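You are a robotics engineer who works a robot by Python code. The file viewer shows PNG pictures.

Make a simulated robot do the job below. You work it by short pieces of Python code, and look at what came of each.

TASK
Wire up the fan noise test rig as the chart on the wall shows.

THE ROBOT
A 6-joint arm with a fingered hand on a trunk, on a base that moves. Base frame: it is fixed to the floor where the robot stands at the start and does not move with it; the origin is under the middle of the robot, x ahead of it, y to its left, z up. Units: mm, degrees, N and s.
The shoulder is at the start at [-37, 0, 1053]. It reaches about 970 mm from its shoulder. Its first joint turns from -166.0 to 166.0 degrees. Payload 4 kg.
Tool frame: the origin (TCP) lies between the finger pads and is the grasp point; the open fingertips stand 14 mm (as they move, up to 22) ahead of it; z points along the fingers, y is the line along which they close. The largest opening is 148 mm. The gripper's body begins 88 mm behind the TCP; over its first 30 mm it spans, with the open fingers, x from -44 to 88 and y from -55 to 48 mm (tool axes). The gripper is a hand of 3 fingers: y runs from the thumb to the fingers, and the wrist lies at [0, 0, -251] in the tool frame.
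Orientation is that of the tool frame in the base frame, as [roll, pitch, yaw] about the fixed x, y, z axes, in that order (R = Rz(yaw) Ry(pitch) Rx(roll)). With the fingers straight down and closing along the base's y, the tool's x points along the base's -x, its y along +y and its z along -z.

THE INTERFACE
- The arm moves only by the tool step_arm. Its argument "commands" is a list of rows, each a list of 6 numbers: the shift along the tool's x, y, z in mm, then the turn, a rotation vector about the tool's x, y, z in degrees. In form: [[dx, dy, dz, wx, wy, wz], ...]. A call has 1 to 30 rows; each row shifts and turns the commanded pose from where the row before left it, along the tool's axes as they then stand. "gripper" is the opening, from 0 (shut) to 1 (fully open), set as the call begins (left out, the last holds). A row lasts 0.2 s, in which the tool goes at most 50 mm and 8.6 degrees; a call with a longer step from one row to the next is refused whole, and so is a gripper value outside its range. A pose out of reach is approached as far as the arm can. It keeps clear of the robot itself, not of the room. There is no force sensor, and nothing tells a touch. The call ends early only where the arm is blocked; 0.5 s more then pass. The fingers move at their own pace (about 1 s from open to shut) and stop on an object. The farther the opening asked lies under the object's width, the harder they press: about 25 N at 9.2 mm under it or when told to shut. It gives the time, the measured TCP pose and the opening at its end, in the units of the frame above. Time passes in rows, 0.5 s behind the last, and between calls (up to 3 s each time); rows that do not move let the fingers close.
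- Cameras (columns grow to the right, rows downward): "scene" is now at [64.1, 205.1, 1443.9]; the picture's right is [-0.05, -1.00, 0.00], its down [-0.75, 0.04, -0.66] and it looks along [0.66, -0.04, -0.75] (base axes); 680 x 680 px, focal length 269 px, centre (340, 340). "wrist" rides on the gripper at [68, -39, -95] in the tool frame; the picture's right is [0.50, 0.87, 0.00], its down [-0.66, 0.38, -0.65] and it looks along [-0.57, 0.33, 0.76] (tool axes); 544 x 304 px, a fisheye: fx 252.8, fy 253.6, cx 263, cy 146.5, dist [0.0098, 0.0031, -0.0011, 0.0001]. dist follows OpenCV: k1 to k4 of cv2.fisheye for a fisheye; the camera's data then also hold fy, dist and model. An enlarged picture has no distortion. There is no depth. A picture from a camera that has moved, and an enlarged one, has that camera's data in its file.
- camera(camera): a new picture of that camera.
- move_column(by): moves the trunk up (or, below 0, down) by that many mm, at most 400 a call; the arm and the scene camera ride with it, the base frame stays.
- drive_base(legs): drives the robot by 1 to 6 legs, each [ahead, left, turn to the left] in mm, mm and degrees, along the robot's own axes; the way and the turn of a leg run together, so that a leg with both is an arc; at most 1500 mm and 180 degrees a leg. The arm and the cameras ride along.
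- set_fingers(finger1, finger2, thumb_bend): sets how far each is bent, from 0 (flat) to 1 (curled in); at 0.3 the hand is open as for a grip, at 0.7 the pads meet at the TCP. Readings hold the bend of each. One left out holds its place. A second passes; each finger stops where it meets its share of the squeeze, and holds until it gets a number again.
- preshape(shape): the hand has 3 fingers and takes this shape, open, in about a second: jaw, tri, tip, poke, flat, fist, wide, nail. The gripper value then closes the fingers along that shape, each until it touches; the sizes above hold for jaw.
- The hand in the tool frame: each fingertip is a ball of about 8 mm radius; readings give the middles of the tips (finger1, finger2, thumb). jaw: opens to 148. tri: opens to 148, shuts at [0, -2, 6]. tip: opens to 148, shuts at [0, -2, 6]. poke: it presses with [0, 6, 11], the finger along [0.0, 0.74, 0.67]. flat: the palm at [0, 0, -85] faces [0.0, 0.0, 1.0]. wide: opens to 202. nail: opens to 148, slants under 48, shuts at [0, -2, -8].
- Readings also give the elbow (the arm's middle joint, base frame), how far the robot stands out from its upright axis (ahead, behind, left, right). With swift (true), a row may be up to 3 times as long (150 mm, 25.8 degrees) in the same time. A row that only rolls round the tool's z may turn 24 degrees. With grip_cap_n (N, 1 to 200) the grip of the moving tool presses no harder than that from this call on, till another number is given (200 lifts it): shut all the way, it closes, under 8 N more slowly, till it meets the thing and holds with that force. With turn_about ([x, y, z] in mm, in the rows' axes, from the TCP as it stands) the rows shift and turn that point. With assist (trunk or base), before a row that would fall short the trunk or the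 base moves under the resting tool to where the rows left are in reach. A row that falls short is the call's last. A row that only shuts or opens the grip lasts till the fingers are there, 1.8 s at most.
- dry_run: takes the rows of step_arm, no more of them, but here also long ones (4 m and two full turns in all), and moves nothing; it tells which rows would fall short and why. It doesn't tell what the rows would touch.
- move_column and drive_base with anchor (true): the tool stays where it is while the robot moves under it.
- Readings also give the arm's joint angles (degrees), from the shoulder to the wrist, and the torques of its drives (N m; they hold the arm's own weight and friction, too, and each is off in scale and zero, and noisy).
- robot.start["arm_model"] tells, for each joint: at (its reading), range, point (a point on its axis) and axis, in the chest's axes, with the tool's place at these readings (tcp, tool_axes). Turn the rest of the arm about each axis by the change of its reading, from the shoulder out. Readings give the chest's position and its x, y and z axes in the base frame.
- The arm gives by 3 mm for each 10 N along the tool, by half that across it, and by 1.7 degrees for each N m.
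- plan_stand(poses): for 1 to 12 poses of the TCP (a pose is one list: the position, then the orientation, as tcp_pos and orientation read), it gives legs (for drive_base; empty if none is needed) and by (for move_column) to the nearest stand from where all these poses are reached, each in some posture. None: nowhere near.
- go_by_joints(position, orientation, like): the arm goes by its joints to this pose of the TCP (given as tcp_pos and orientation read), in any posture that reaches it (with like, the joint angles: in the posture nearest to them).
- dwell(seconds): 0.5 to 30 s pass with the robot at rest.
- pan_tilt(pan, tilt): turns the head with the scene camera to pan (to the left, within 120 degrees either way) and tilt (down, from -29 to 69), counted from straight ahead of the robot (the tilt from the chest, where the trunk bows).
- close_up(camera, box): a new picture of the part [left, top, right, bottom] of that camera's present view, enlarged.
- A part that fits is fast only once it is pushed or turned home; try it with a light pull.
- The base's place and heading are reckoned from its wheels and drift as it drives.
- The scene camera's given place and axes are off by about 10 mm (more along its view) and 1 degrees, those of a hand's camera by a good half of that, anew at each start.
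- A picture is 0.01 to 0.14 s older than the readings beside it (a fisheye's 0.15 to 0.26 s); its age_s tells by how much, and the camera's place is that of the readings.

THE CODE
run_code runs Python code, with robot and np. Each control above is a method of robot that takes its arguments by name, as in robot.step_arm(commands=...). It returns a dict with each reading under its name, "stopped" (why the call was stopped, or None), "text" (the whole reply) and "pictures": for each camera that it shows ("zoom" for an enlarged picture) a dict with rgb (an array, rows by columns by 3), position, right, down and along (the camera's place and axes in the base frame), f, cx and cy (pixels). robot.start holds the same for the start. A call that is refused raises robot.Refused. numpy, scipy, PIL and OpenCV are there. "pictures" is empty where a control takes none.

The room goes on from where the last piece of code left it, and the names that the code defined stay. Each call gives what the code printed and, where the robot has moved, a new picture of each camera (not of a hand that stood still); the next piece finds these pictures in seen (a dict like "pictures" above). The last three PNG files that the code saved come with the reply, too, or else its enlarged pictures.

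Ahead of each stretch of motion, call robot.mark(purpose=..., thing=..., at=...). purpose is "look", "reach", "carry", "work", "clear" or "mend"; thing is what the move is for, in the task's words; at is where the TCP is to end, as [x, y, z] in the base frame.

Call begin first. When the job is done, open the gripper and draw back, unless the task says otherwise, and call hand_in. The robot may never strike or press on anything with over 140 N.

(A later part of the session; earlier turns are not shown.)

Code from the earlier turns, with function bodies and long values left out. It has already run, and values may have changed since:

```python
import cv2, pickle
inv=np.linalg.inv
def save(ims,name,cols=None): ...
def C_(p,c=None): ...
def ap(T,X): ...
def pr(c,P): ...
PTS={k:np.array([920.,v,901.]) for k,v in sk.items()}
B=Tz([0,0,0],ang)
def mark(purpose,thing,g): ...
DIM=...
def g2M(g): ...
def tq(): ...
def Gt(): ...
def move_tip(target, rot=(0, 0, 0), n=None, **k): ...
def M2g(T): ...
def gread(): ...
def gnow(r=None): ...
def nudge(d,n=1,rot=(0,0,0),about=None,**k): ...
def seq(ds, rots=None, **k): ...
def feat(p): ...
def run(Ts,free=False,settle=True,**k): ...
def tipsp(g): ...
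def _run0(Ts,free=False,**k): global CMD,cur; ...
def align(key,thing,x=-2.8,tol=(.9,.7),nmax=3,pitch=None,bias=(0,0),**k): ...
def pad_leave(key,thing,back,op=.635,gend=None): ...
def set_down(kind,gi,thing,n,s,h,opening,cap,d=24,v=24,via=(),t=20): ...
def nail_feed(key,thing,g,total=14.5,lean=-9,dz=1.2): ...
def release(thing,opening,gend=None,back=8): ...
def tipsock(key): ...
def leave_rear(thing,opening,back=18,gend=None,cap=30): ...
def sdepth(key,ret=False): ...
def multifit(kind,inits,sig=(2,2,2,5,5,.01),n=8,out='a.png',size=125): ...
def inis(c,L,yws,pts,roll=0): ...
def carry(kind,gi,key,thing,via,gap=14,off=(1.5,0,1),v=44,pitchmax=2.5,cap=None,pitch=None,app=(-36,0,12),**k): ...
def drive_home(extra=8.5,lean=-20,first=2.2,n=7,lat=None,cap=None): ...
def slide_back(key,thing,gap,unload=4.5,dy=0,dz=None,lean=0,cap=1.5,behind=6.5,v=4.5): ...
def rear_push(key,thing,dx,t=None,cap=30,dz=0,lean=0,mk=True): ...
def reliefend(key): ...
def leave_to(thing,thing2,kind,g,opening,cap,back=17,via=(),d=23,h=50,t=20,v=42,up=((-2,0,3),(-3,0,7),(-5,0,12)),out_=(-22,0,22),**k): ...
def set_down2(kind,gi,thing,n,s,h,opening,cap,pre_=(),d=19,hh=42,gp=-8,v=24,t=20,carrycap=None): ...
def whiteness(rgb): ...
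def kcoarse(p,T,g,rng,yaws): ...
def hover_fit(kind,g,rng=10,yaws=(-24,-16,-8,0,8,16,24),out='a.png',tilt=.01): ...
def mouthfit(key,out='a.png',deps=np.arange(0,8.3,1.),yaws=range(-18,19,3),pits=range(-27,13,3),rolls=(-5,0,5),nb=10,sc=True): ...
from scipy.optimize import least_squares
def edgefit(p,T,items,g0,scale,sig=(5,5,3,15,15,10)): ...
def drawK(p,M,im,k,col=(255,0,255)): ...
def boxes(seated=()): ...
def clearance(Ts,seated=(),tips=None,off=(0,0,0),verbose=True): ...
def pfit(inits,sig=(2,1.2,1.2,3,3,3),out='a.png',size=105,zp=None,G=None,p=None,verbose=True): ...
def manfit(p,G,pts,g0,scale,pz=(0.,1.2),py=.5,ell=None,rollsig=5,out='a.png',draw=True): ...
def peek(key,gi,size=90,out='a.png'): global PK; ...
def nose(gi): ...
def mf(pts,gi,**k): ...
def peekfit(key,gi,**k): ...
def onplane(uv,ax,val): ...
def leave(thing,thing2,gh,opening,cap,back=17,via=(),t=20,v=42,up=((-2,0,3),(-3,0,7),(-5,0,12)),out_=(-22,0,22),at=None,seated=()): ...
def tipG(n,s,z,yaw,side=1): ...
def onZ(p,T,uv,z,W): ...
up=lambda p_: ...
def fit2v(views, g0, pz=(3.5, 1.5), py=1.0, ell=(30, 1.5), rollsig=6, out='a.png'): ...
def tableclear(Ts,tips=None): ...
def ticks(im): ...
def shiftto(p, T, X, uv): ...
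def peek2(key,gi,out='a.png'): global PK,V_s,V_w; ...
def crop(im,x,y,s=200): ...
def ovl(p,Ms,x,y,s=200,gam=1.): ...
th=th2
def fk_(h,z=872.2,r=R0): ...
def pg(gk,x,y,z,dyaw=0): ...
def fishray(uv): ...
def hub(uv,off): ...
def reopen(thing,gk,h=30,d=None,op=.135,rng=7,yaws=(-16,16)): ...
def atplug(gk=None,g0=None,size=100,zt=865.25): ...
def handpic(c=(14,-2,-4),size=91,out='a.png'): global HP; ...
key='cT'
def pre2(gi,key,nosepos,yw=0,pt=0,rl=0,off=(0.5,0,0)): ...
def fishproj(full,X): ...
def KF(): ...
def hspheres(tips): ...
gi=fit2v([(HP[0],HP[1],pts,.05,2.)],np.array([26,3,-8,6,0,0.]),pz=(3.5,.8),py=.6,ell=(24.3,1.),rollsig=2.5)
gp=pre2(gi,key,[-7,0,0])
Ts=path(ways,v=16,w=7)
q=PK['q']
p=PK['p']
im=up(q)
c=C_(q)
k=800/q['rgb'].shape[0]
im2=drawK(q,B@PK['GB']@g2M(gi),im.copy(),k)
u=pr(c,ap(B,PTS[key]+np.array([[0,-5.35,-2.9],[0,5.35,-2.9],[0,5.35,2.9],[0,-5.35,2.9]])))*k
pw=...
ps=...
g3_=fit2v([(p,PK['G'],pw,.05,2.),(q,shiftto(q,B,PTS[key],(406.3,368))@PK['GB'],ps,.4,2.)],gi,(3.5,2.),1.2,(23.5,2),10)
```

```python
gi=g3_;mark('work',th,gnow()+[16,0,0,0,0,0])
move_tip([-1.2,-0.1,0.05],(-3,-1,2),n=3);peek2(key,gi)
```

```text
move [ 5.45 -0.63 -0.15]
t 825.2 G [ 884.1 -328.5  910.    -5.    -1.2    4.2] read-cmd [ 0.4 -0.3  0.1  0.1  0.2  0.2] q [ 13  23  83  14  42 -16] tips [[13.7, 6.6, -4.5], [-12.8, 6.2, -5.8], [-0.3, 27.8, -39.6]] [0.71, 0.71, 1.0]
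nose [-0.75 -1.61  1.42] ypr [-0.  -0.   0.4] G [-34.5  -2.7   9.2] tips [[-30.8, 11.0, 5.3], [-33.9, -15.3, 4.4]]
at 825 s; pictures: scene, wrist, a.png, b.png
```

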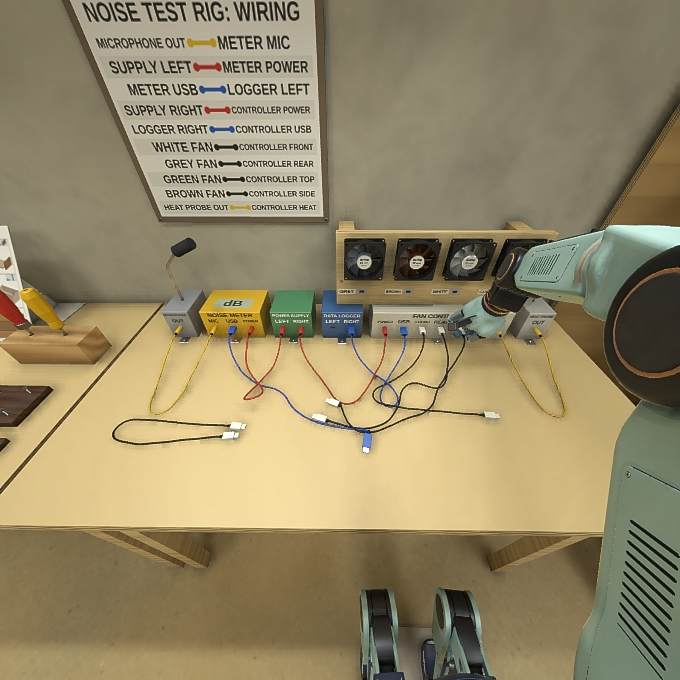

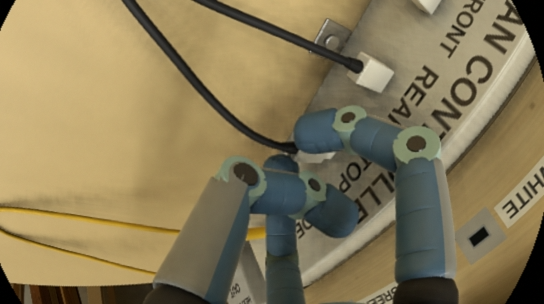

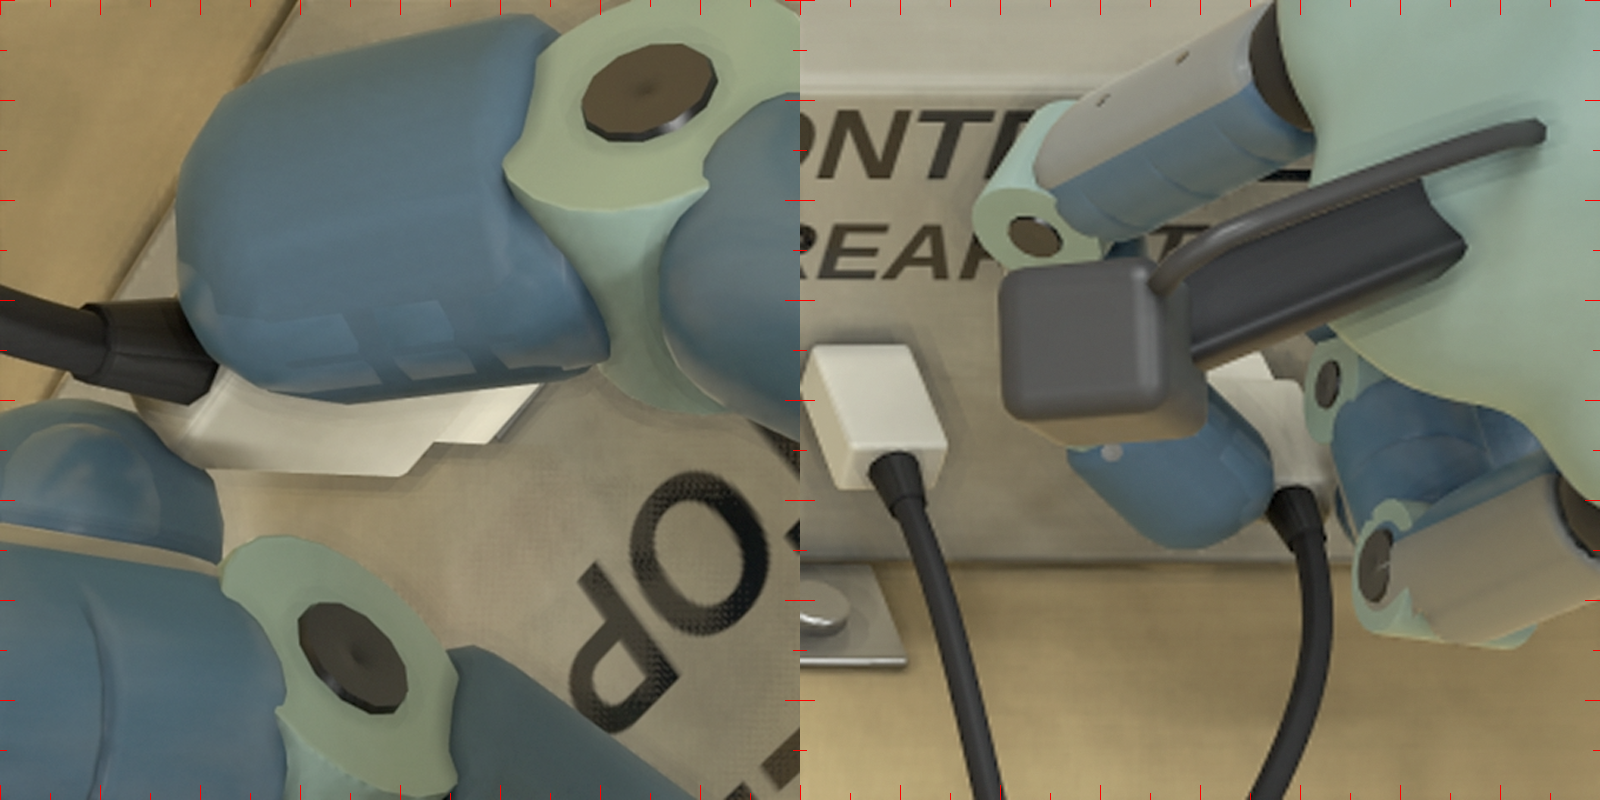

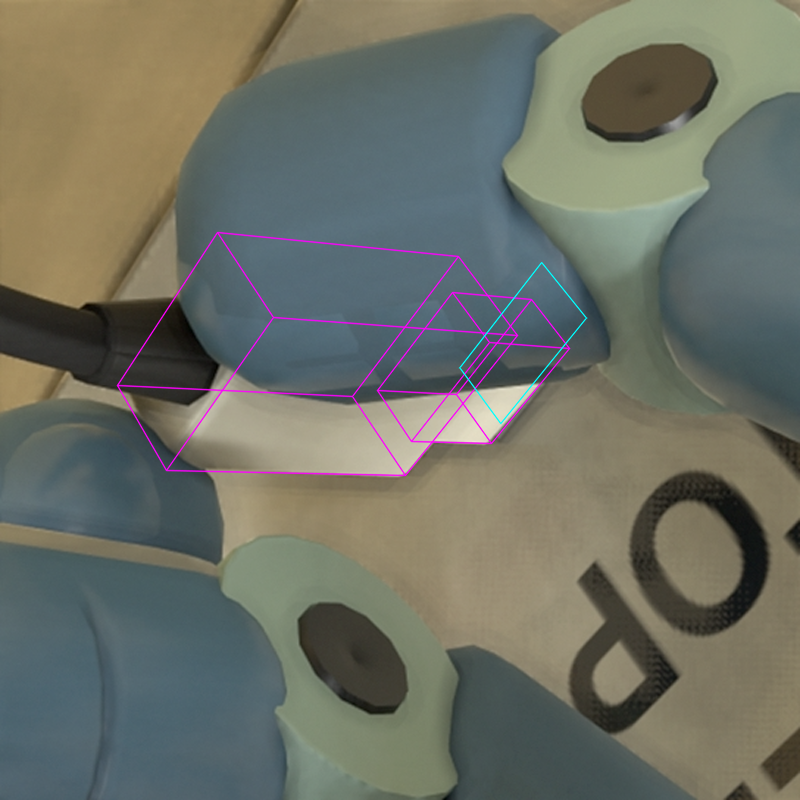

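```python
nudge([0,1.3,-1.3],1);peek2(key,gi)
```

```text
t 826.0 G [ 884.1 -327.2  908.7   -5.    -1.2    4.2] read-cmd [-2.3 -0.5 -1.   0.1  0.2  0.2] q [ 13  23  84  14  42 -16] tips [[13.7, 6.6, -4.5], [-12.8, 6.2, -5.8], [-0.3, 27.8, -39.6]] [0.71, 0.71, 1.0]
nose [-2.07 -0.02 -0.45] ypr [-0.1 -0.   0.4] G [-35.8  -1.1   7.3] tips [[-32.1, 12.7, 3.5], [-35.2, -13.7, 2.6]]
at 826 s; pictures: scene, wrist, a.png, b.png
```

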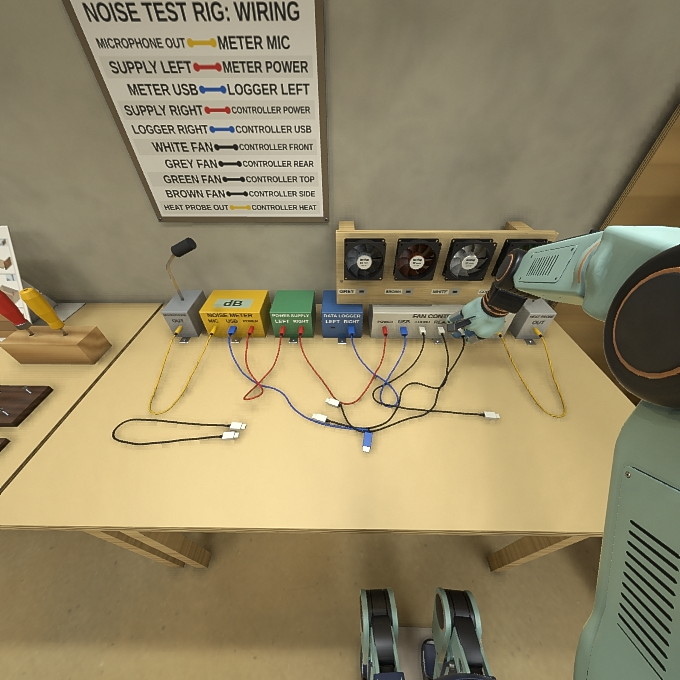

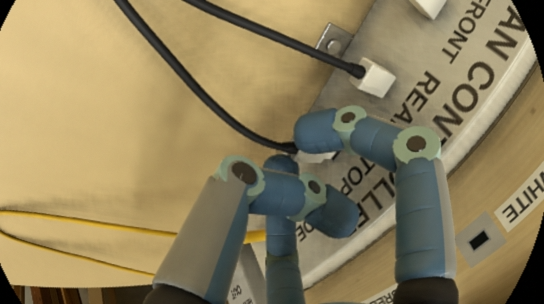

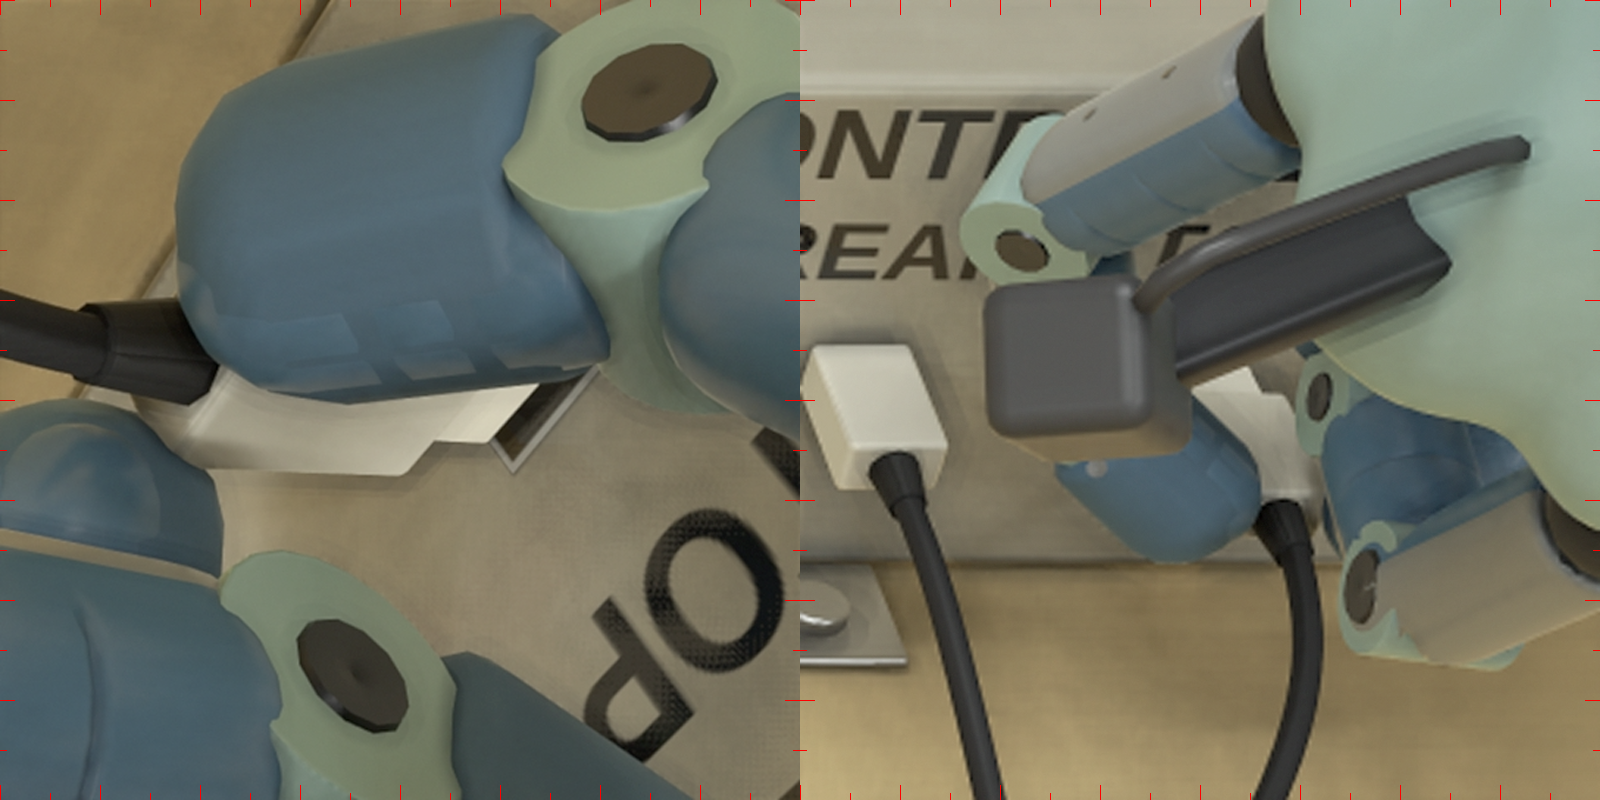

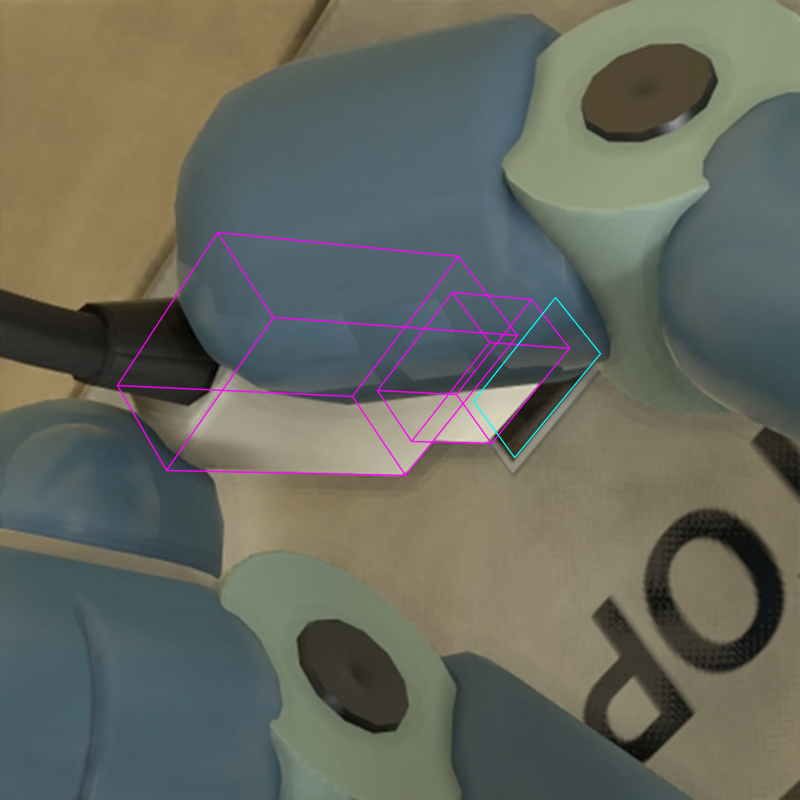

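```python
tq();seq([[1.5,-.2,.3],[1.5,0,0],[1.8,0,0],[2,0,0],[2,0,0]],grip_cap_n=22);tq();peek2(key,gi)
```

```text
tq [  1.19 -19.49  -7.83   0.2   -0.26   0.02]
t 827.4 G [ 892.9 -327.4  909.    -5.    -1.2    4.2] read-cmd [-0.6  0.3  1.4  0.2  0.1  0.2] q [ 13  24  82  14  43 -15] tips [[12.3, 3.6, -5.5], [-12.9, 3.8, -6.0], [0.2, 27.8, -40.9]] [0.72, 0.71, 1.0]
tq [  0.68 -20.18  -8.69   0.29  -1.2    0.04]
nose [6.52 0.67 1.49] ypr [-0.  -0.1  0.4] G [-27.3  -0.4   9.3] tips [[-26.8, 12.2, 5.1], [-29.0, -12.8, 3.8]]
at 827 s; pictures: scene, wrist, a.png, b.png
```

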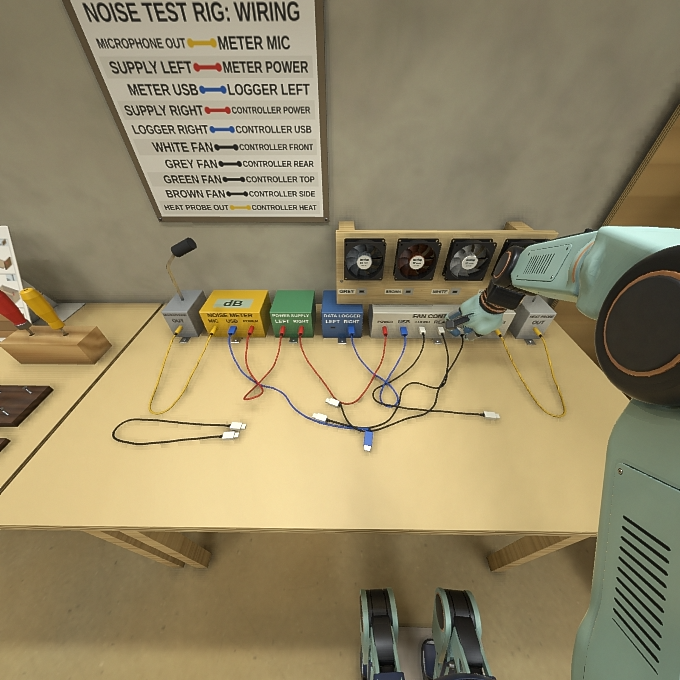

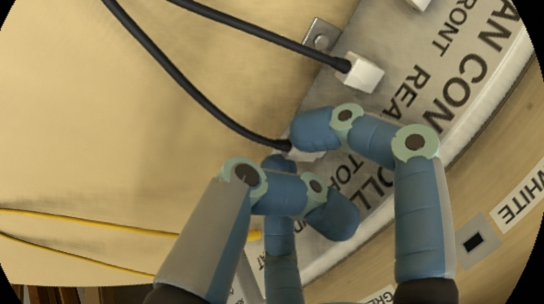

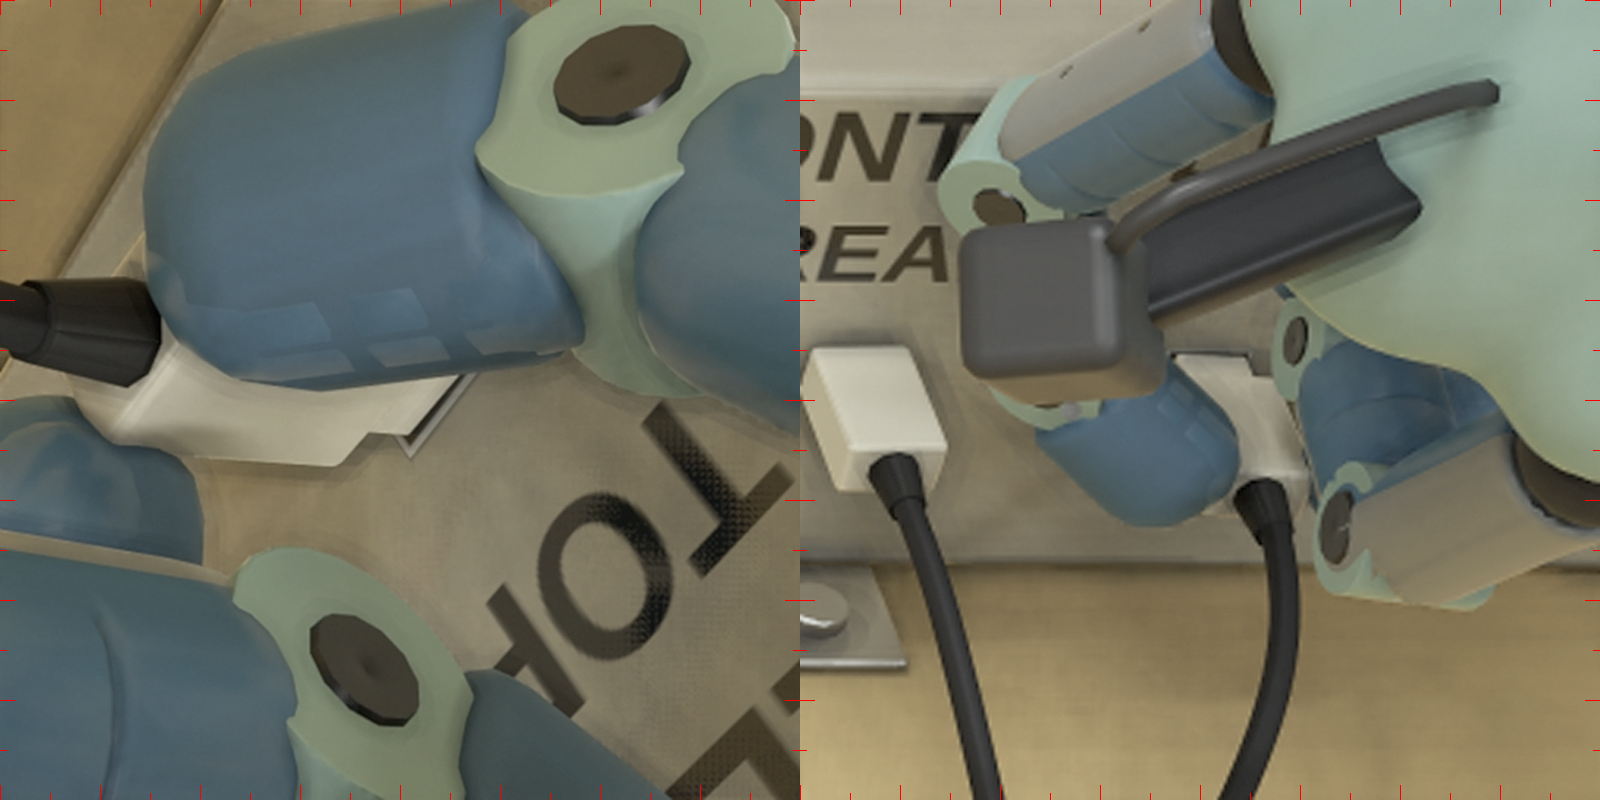

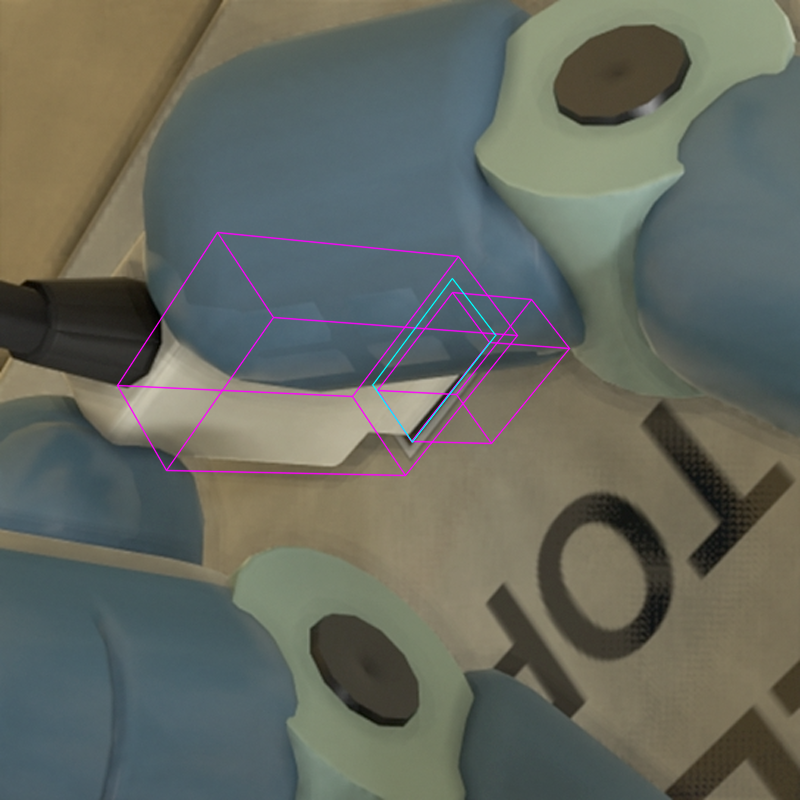

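```python
q=PK['q'];p=PK['p']
save(cv2.resize(up(q)[320:580,350:560],None,fx=4,fy=4,interpolation=cv2.INTER_CUBIC),'a.png')
save(cv2.resize(up(p)[270:490,0:520],None,fx=3,fy=3,interpolation=cv2.INTER_CUBIC),'b.png')
```

```text
at 827 s; pictures: a.png, b.png
```

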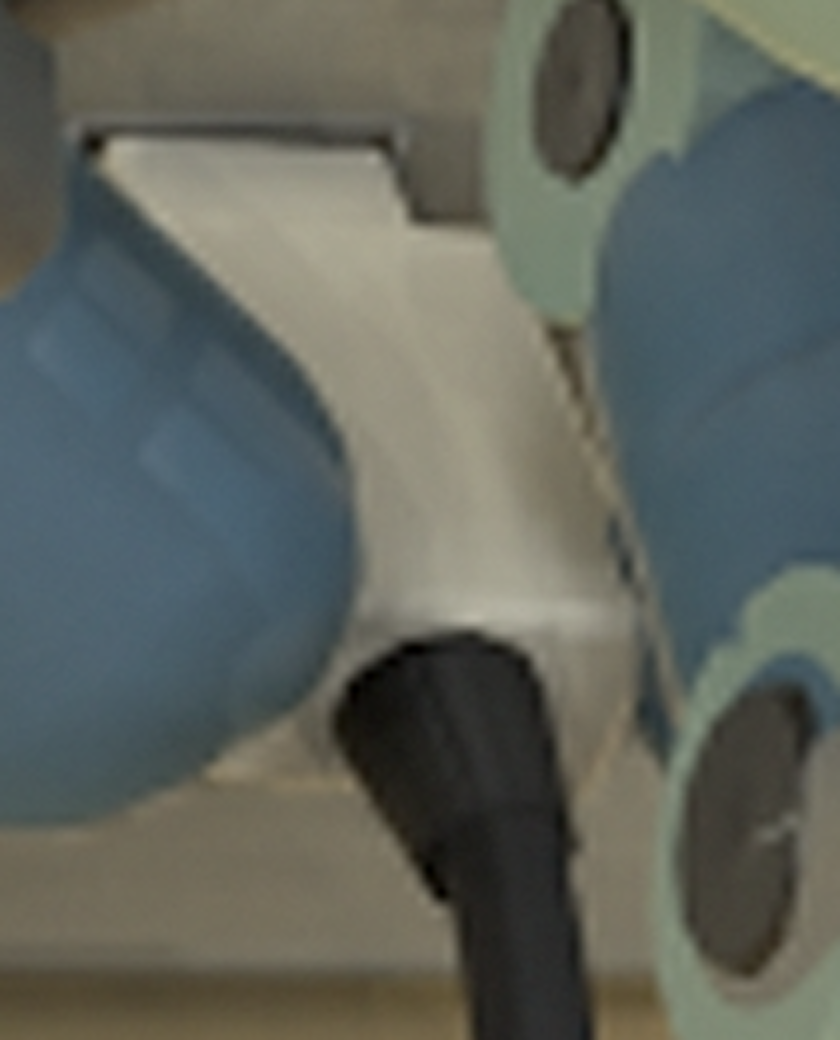

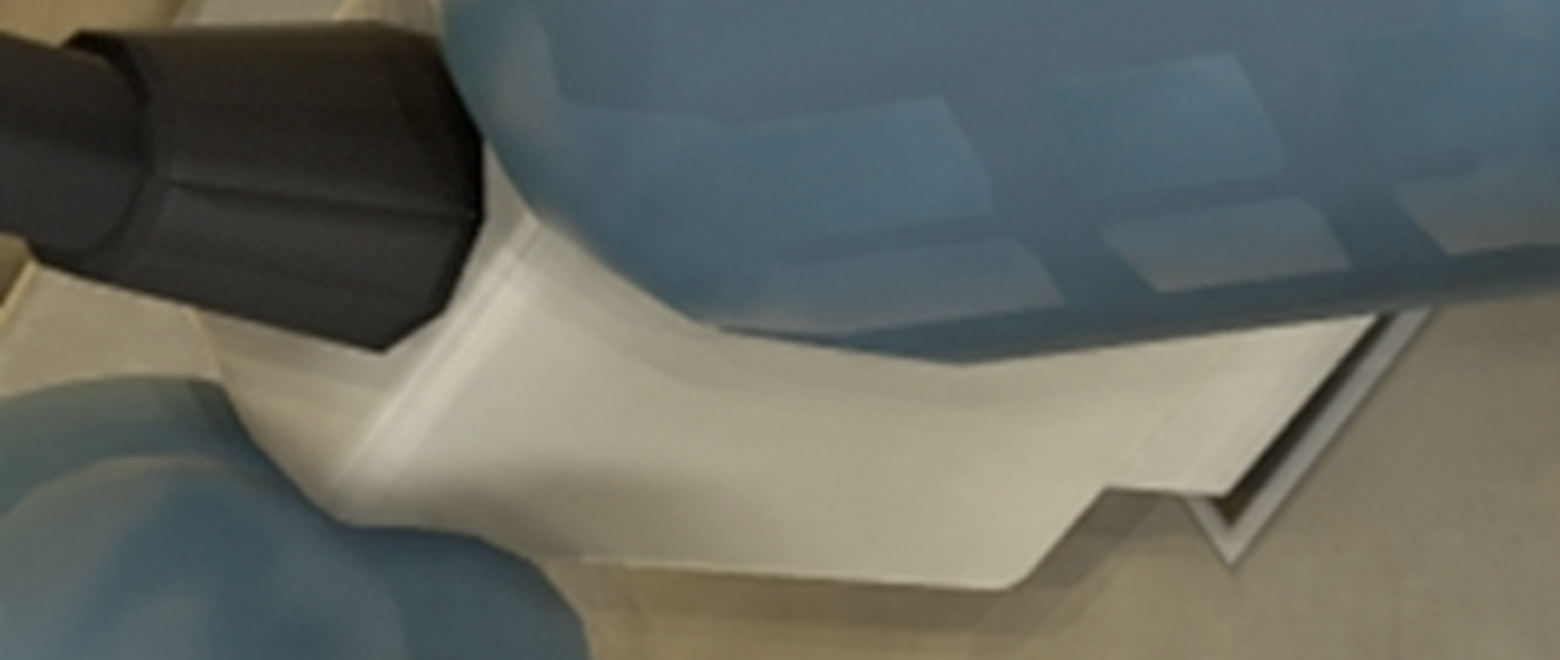

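```python
pw=[('FR',(338.3,466.7)),('PR',(408,435.3)),('right',(196.7,457.3)),('pfront',(457.3,375.3)),('front',(367.3,432.7)),('pright',(370,432.7)),('rear',(150,386.7))]
ps=[('PR',(445.5,357.5)),('PL',(375,354.3)),('FR',(473,378.3)),('pright',(453,375.5)),('RR',(508.8,472.5)),('rear',(462.5,471.8)),('rel',(476,535))]
g3_=fit2v([(p,PK['G'],pw,.05,2.),(q,shiftto(q,B,PTS[key],(404,367.8))@PK['GB'],ps,.4,2.)],gi,(3.5,2.),1.2,(22,3),10);nose(g3_)
print('hole corner',onplane((410.3,446),0,0))
```

```text
shift [1.14 0.38]
g [ 20.2   1.2 -10.2  -0.5   4.2 -11.4] sd [0.9 0.6 0.6 0.4 0.3 1.1] nose sd [0.89 0.57 0.57] shift [ 0.   0.  -0.1  0.3] res 4.4 [[-21.3, 10.0, 5.7], [-21.1, -14.8, 1.3]]
nose [ 1.25 -1.06 -0.87] ypr [-5.3  3.1 -7.1] G [-27.3  -0.4   9.3] tips [[-26.8, 12.2, 5.1], [-29.0, -12.8, 3.8]]
hole corner [ 0.   -5.68  3.02]
at 827 s; pictures: a.png
```

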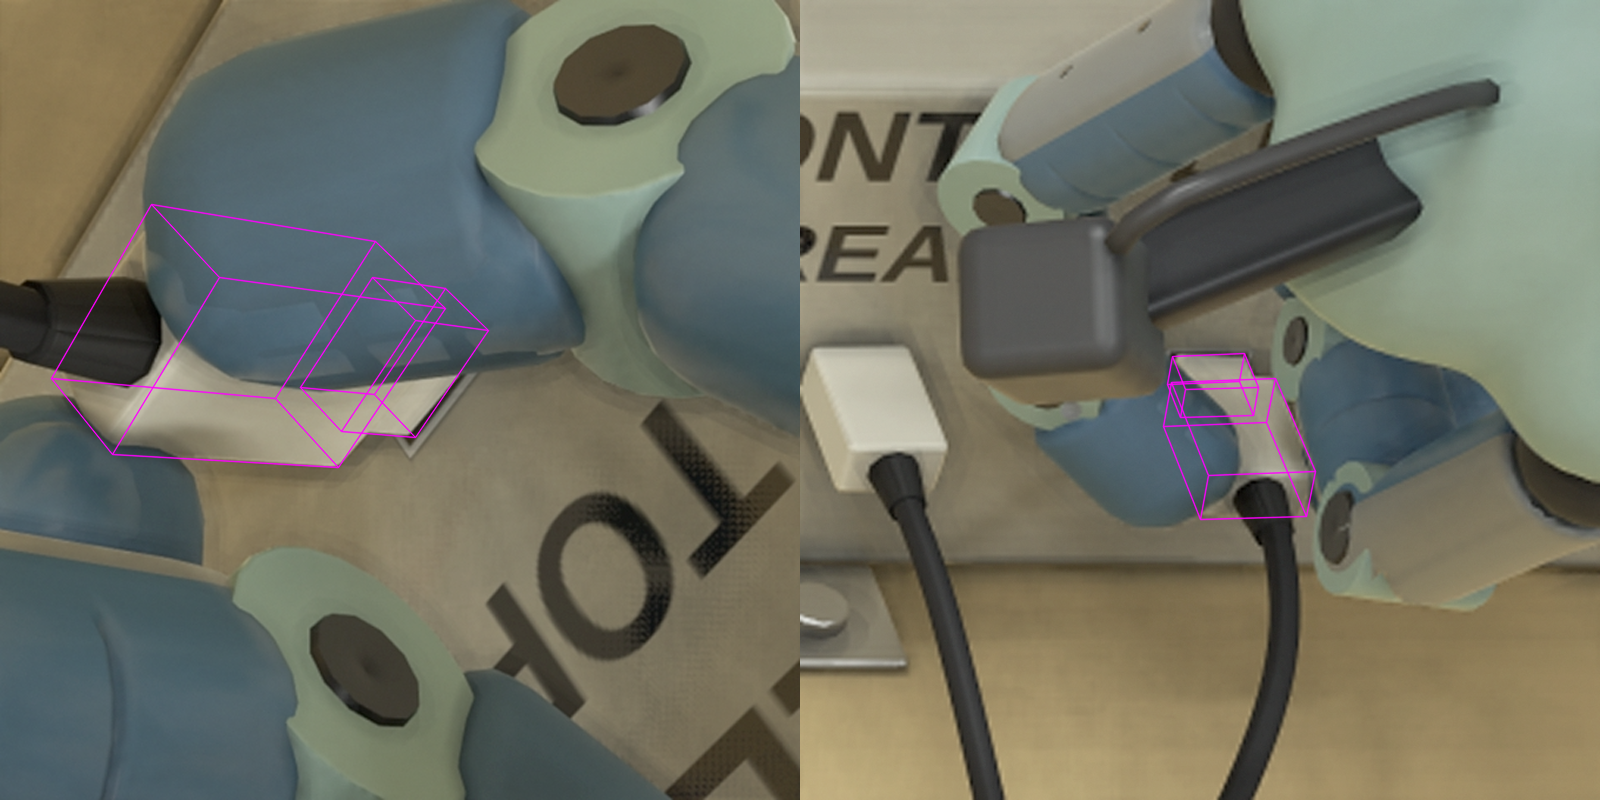

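```python
pw=[('FR',(338.3,466.7)),('pright',(408,435.3)),('right',(196.7,457.3)),('front',(367.3,432.7)),('pright',(370,432.7)),('rear',(150,386.7)),('rear',(120,424)),('rel',(22,318))]
ps=[('pright',(445.5,357.5)),('FR',(473,378.3)),('pright',(453,375.5)),('front',(454,375.7)),('RR',(508.8,473)),('rear',(462.5,471.8)),('rel',(476,535))]
g3_=fit2v([(p,PK['G'],pw,.05,2.),(q,shiftto(q,B,PTS[key],(404,367.8))@PK['GB'],ps,.4,2.)],gi,(3.5,2.),1.2,(22,3),10);nose(g3_)
```

```text
shift [1.14 0.38]
g [18.1  3.2 -8.2  1.6  2.7 -6.6] sd [0.7 0.5 0.5 0.4 0.4 1.6] nose sd [0.75 0.5  0.51] shift [ 0.  -0.   0.1 -0.1] res 4.0 [[-18.7, 9.3, 3.3], [-19.4, -15.7, 0.9]]
nose [-0.68  1.23  1.51] ypr [-3.3  1.5 -2.3] G [-27.3  -0.4   9.3] tips [[-26.8, 12.2, 5.1], [-29.0, -12.8, 3.8]]
at 827 s; pictures: a.png
```

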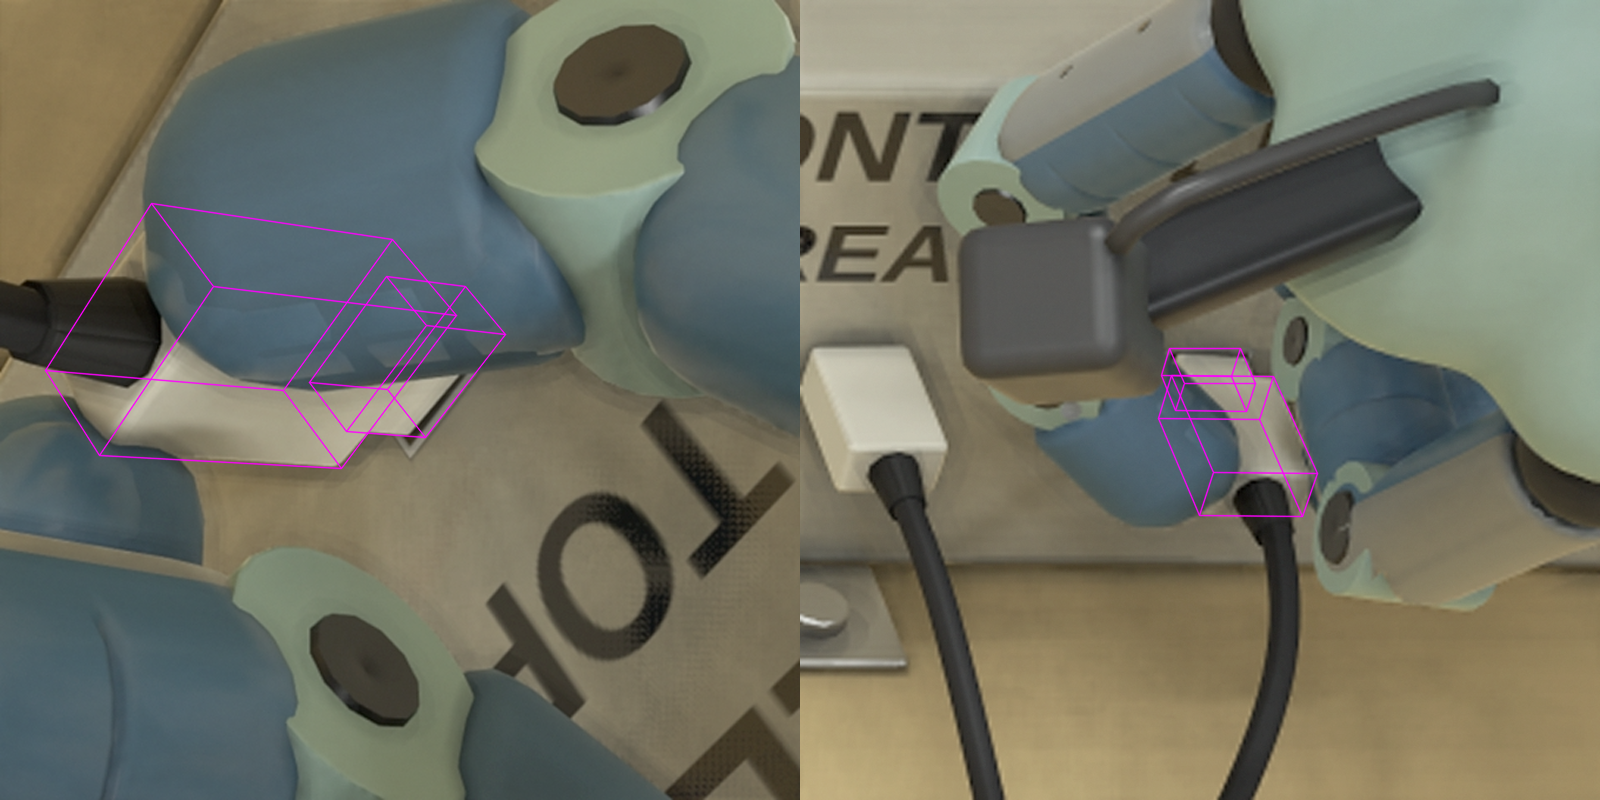

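```python
def fit3v(views,g0,hole=(-.2,0,.25),out='a.png',rollsig=8):
    F=KF();key=PK['key'];Lp=DIM['K']['Lp']
    def Tv(x,i):
        c=C_(views[i][0]);M=views[i][1]@g2M(x[:6]);M[:3,3]+=x[6+2*i]*c['right']+x[7+2*i]*c['down'];return M
    def f(x):
        r=[];g=x[:6]
        for i,(p,G,pts,sh,sp) in enumerate(views):
            c=C_(p);M=Tv(x,i);k=800/p['rgb'].shape[0]
            for nm,uv in pts:
                a,b=F[nm];uv=np.array(uv,float);A=pr(c,ap(M,a))*k
                if b is None:r+=list((A-uv)/sp)
                else:d=pr(c,ap(M,b))*k-A;r.append((d[0]*(uv-A)[1]-d[1]*(uv-A)[0])/np.linalg.norm(d)/sp*1.5)
            r+=list(x[6+2*i:8+2*i]/sh)
        M=PK['GB']@g2M(g);o=M[:3,3]-PTS[key];a=M[:3,0];e=o-a*o[0]/a[0]
        r+=[(e[1]-hole[0])/hole[2],(e[2]-hole[1])/hole[2],M2g(M)[5]/rollsig];return np.array(r)
    s=least_squares(f,np.r_[g0,np.zeros(2*len(views))]);C=inv(s.jac.T@s.jac)[:6,:6];g=s.x[:6]
    print('g',g.round(1),'sd',np.sqrt(np.diag(C)).round(1),'shift',s.x[6:].round(1),'res',s.fun.round(1),tipsp(g))
    if out:save([drawK(v[0],Tv(s.x,i),up(v[0]),800/v[0]['rgb'].shape[0]) for i,v in enumerate(views)],out)
    return g
pw=[('FR',(338.3,466.7)),('pright',(408,435.3)),('right',(196.7,457.3)),('front',(367.3,432.7)),('pright',(370,432.7)),('rear',(150,386.7)),('rear',(120,424))]
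ps=[('pright',(445.5,357.5)),('FR',(473,378.3)),('pright',(453,375.5)),('front',(454,375.7)),('RR',(508.8,473)),('rear',(462.5,471.8))]
g3_=fit3v([(p,PK['G'],pw,.05,2.),(q,shiftto(q,B,PTS[key],(404,367.8))@PK['GB'],ps,.4,2.)],gi);nose(g3_)
```

```text
shift [1.14 0.38]
g [20.1  1.8 -9.5  0.9  2.5 -5.1] sd [0.4 0.2 0.2 0.5 0.4 1.7] shift [-0.   0.  -0.4 -0.1] res [ 0.3 -0.8 -1.2  1.6  1.2 -0.8  0.4 -1.4 -0.   0.2  0.7 -0.3 -0.9  0.6  0.1  2.6  0.3 -0.1 -0.9 -0.2  0.1  0.8 -0.1] [[-20.9, 10.4, 4.5], [-21.3, -14.7, 2.8]]
nose [ 1.29 -0.27  0.16] ypr [-4.   1.3 -0.8] G [-27.3  -0.4   9.3] tips [[-26.8, 12.2, 5.1], [-29.0, -12.8, 3.8]]
at 827 s; pictures: a.png
```

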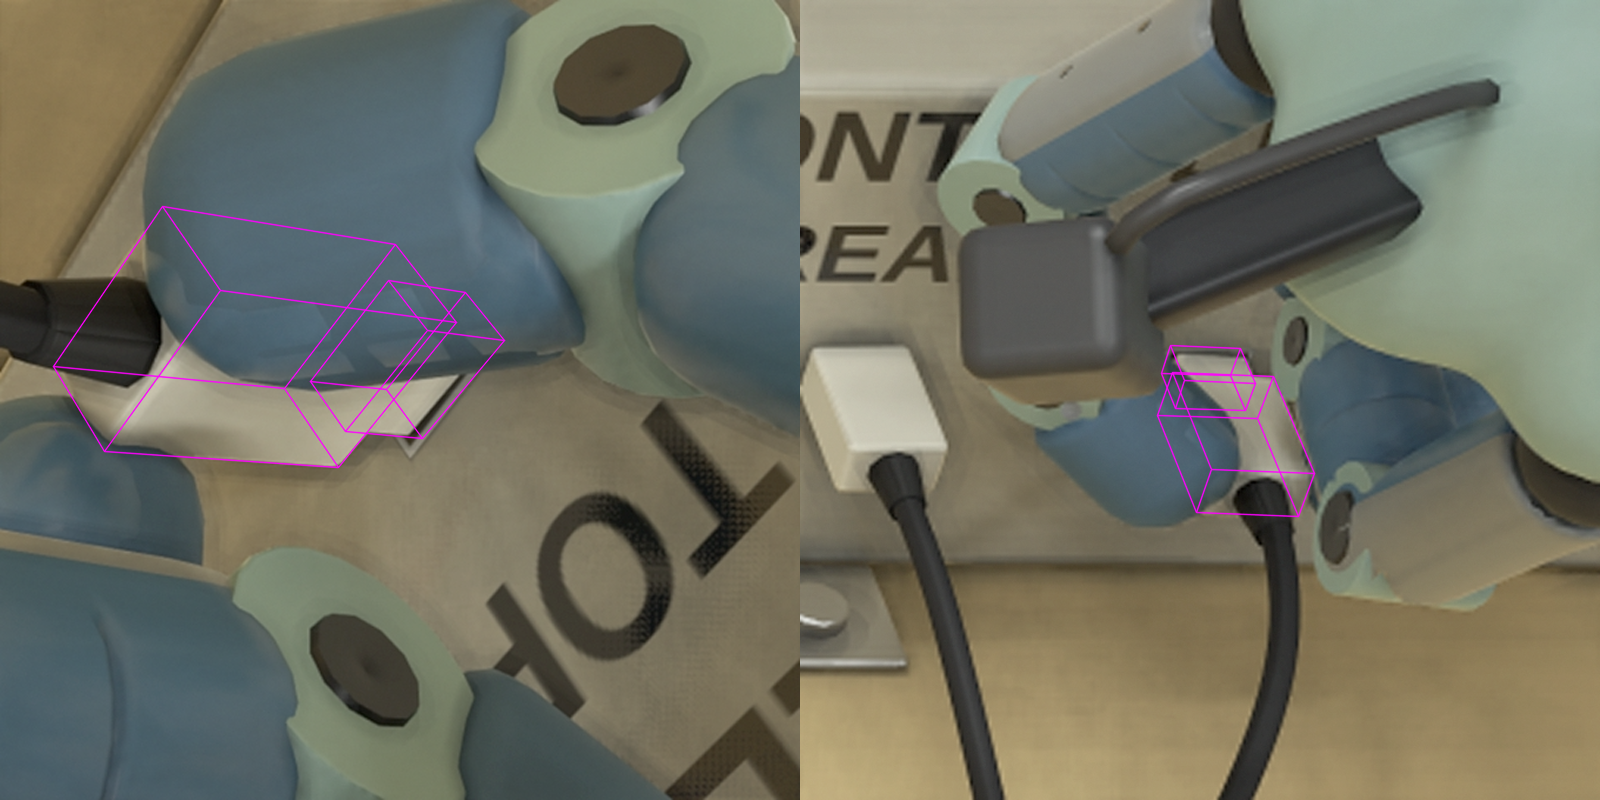

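```python
gi=g3_
seq([[.3,-.9,-.4],[.7,-.9,-.4],[1.2,0,0],[1.3,0,0]],[(0,-.8,.8),(0,-.8,.8),(0,-1,0),(0,-1,0)]);tq();peek2(key,gi);clearance([B@PK['GB']@inv(Gt())],('cR',))
```

```text
t 828.7 G [ 896.4 -329.2  908.2   -3.4   -4.8    4.4] read-cmd [-0.9  0.7 -0.5  0.1  0.   0.1] q [ 14  23  85  18  38 -21] tips [[12.3, 3.6, -5.5], [-12.8, 5.2, -6.2], [0.2, 27.8, -40.9]] [0.71, 0.71, 1.0]
tq [  0.97 -20.61  -8.25   0.39  -1.01   0.03]
nose [ 6.14 -1.19 -0.28] ypr [-2.3 -2.3 -0.8] G [-22.9  -2.2   7. ] tips [[-22.5, 10.5, 2.9], [-22.7, -14.7, 2.3]]
{'ctrl': (4.7, 0, 8), 'cR': (13.4, 0, 3), 'cRr': (16.9, 0, 3)}
at 829 s; pictures: scene, wrist, a.png, b.png
```

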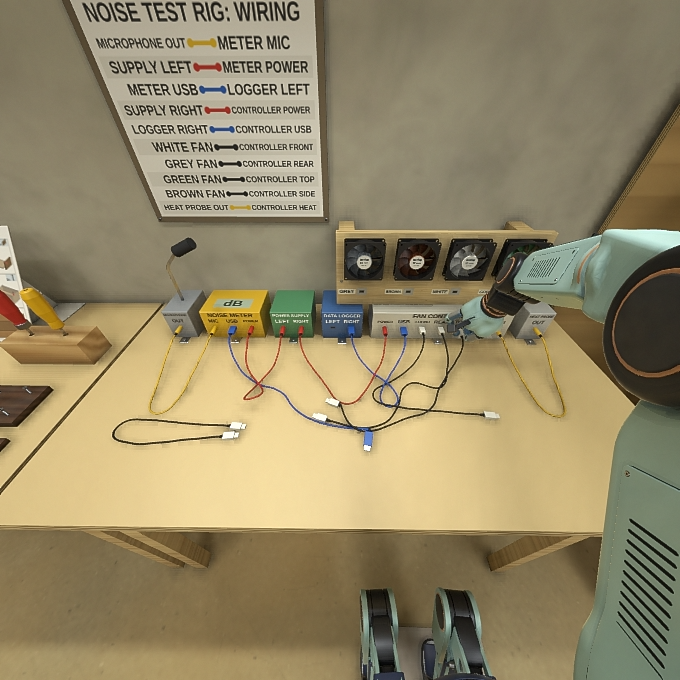

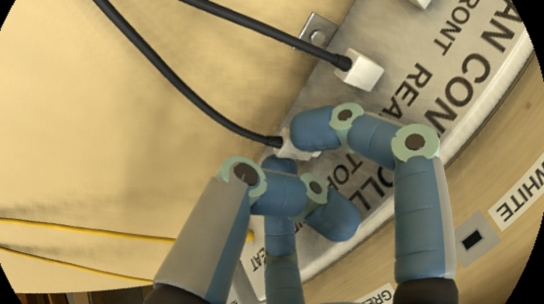

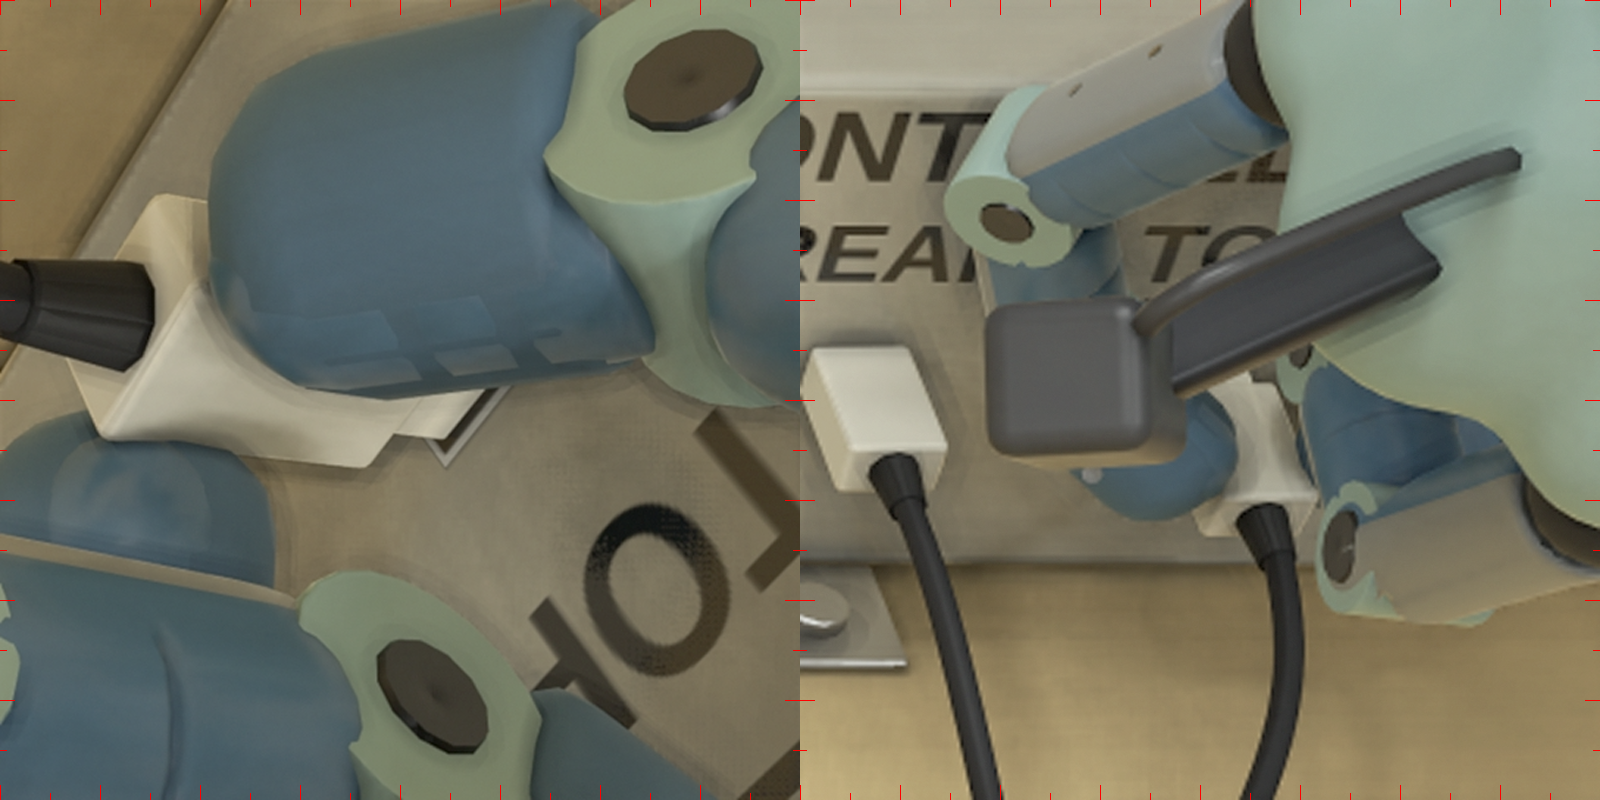

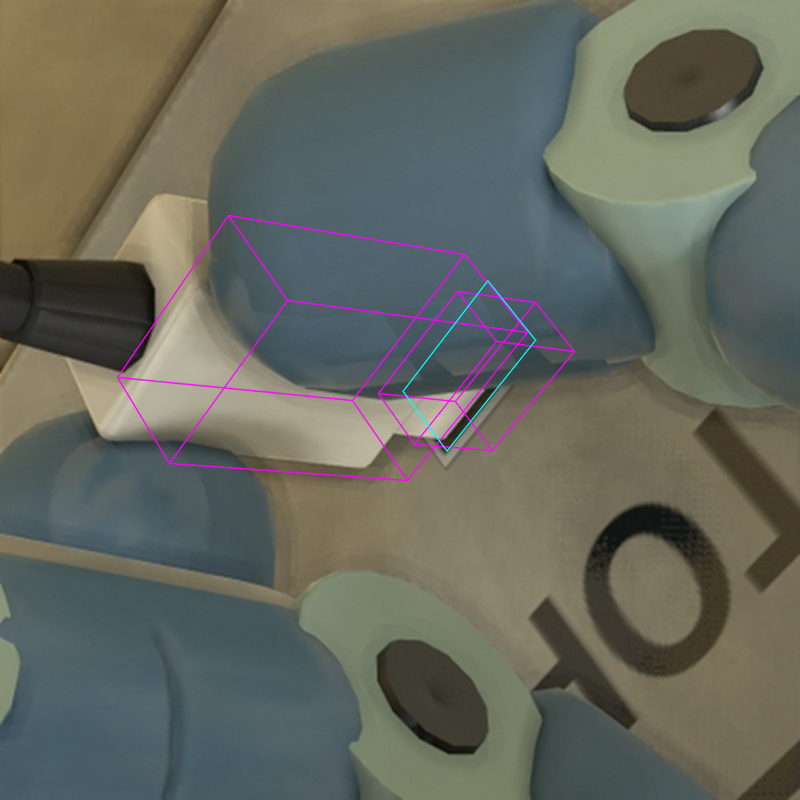

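```python
_KF1=KF
def KF():
    F=_KF1();D=DIM['K'];L,w,h=D['L'],D['W']/2-.1,D['H']/2-.1
    F.update(LB=([-L,w,-h],None));return F
q=PK['q'];p=PK['p']
pw=[('FR',(365,468)),('RR',(103,440)),('LB',(155,193)),('right',(230,454)),('front',(393,434)),('pright',(420,437)),('pright',(441,439)),('rear',(170,338))]
ps=[('FR',(471,384)),('RR',(516,493)),('rear',(460,490)),('pright',(449,373))]
g3_=fit3v([(p,PK['G'],pw,.05,2.),(q,shiftto(q,B,PTS[key],(404,367.8))@PK['GB'],ps,.4,2.)],gi);nose(g3_)
```

```text
shift [1.18 0.4 ]
g [15.3  2.5 -9.3  3.2 -0.8 -6.3] sd [0.3 0.2 0.2 0.4 0.4 1. ] shift [-0.  -0.  -0.3 -0.3] res [ 0.6 -0.4  0.4  1.2  1.8  0.  -0.2  1.6 -0.3 -0.5  0.5 -0.1 -0.2  0.2 -1.9  0.5 -0.7  2.   0.1 -0.7 -0.9  1.2 -0.5 -0.3] [[-15.4, 10.1, 5.6], [-15.5, -15.0, 4.1]]
nose [1.3  0.09 0.  ] ypr [-0.3 -5.7 -2.2] G [-22.9  -2.2   7. ] tips [[-22.5, 10.5, 2.9], [-22.7, -14.7, 2.3]]
at 829 s; pictures: a.png
```

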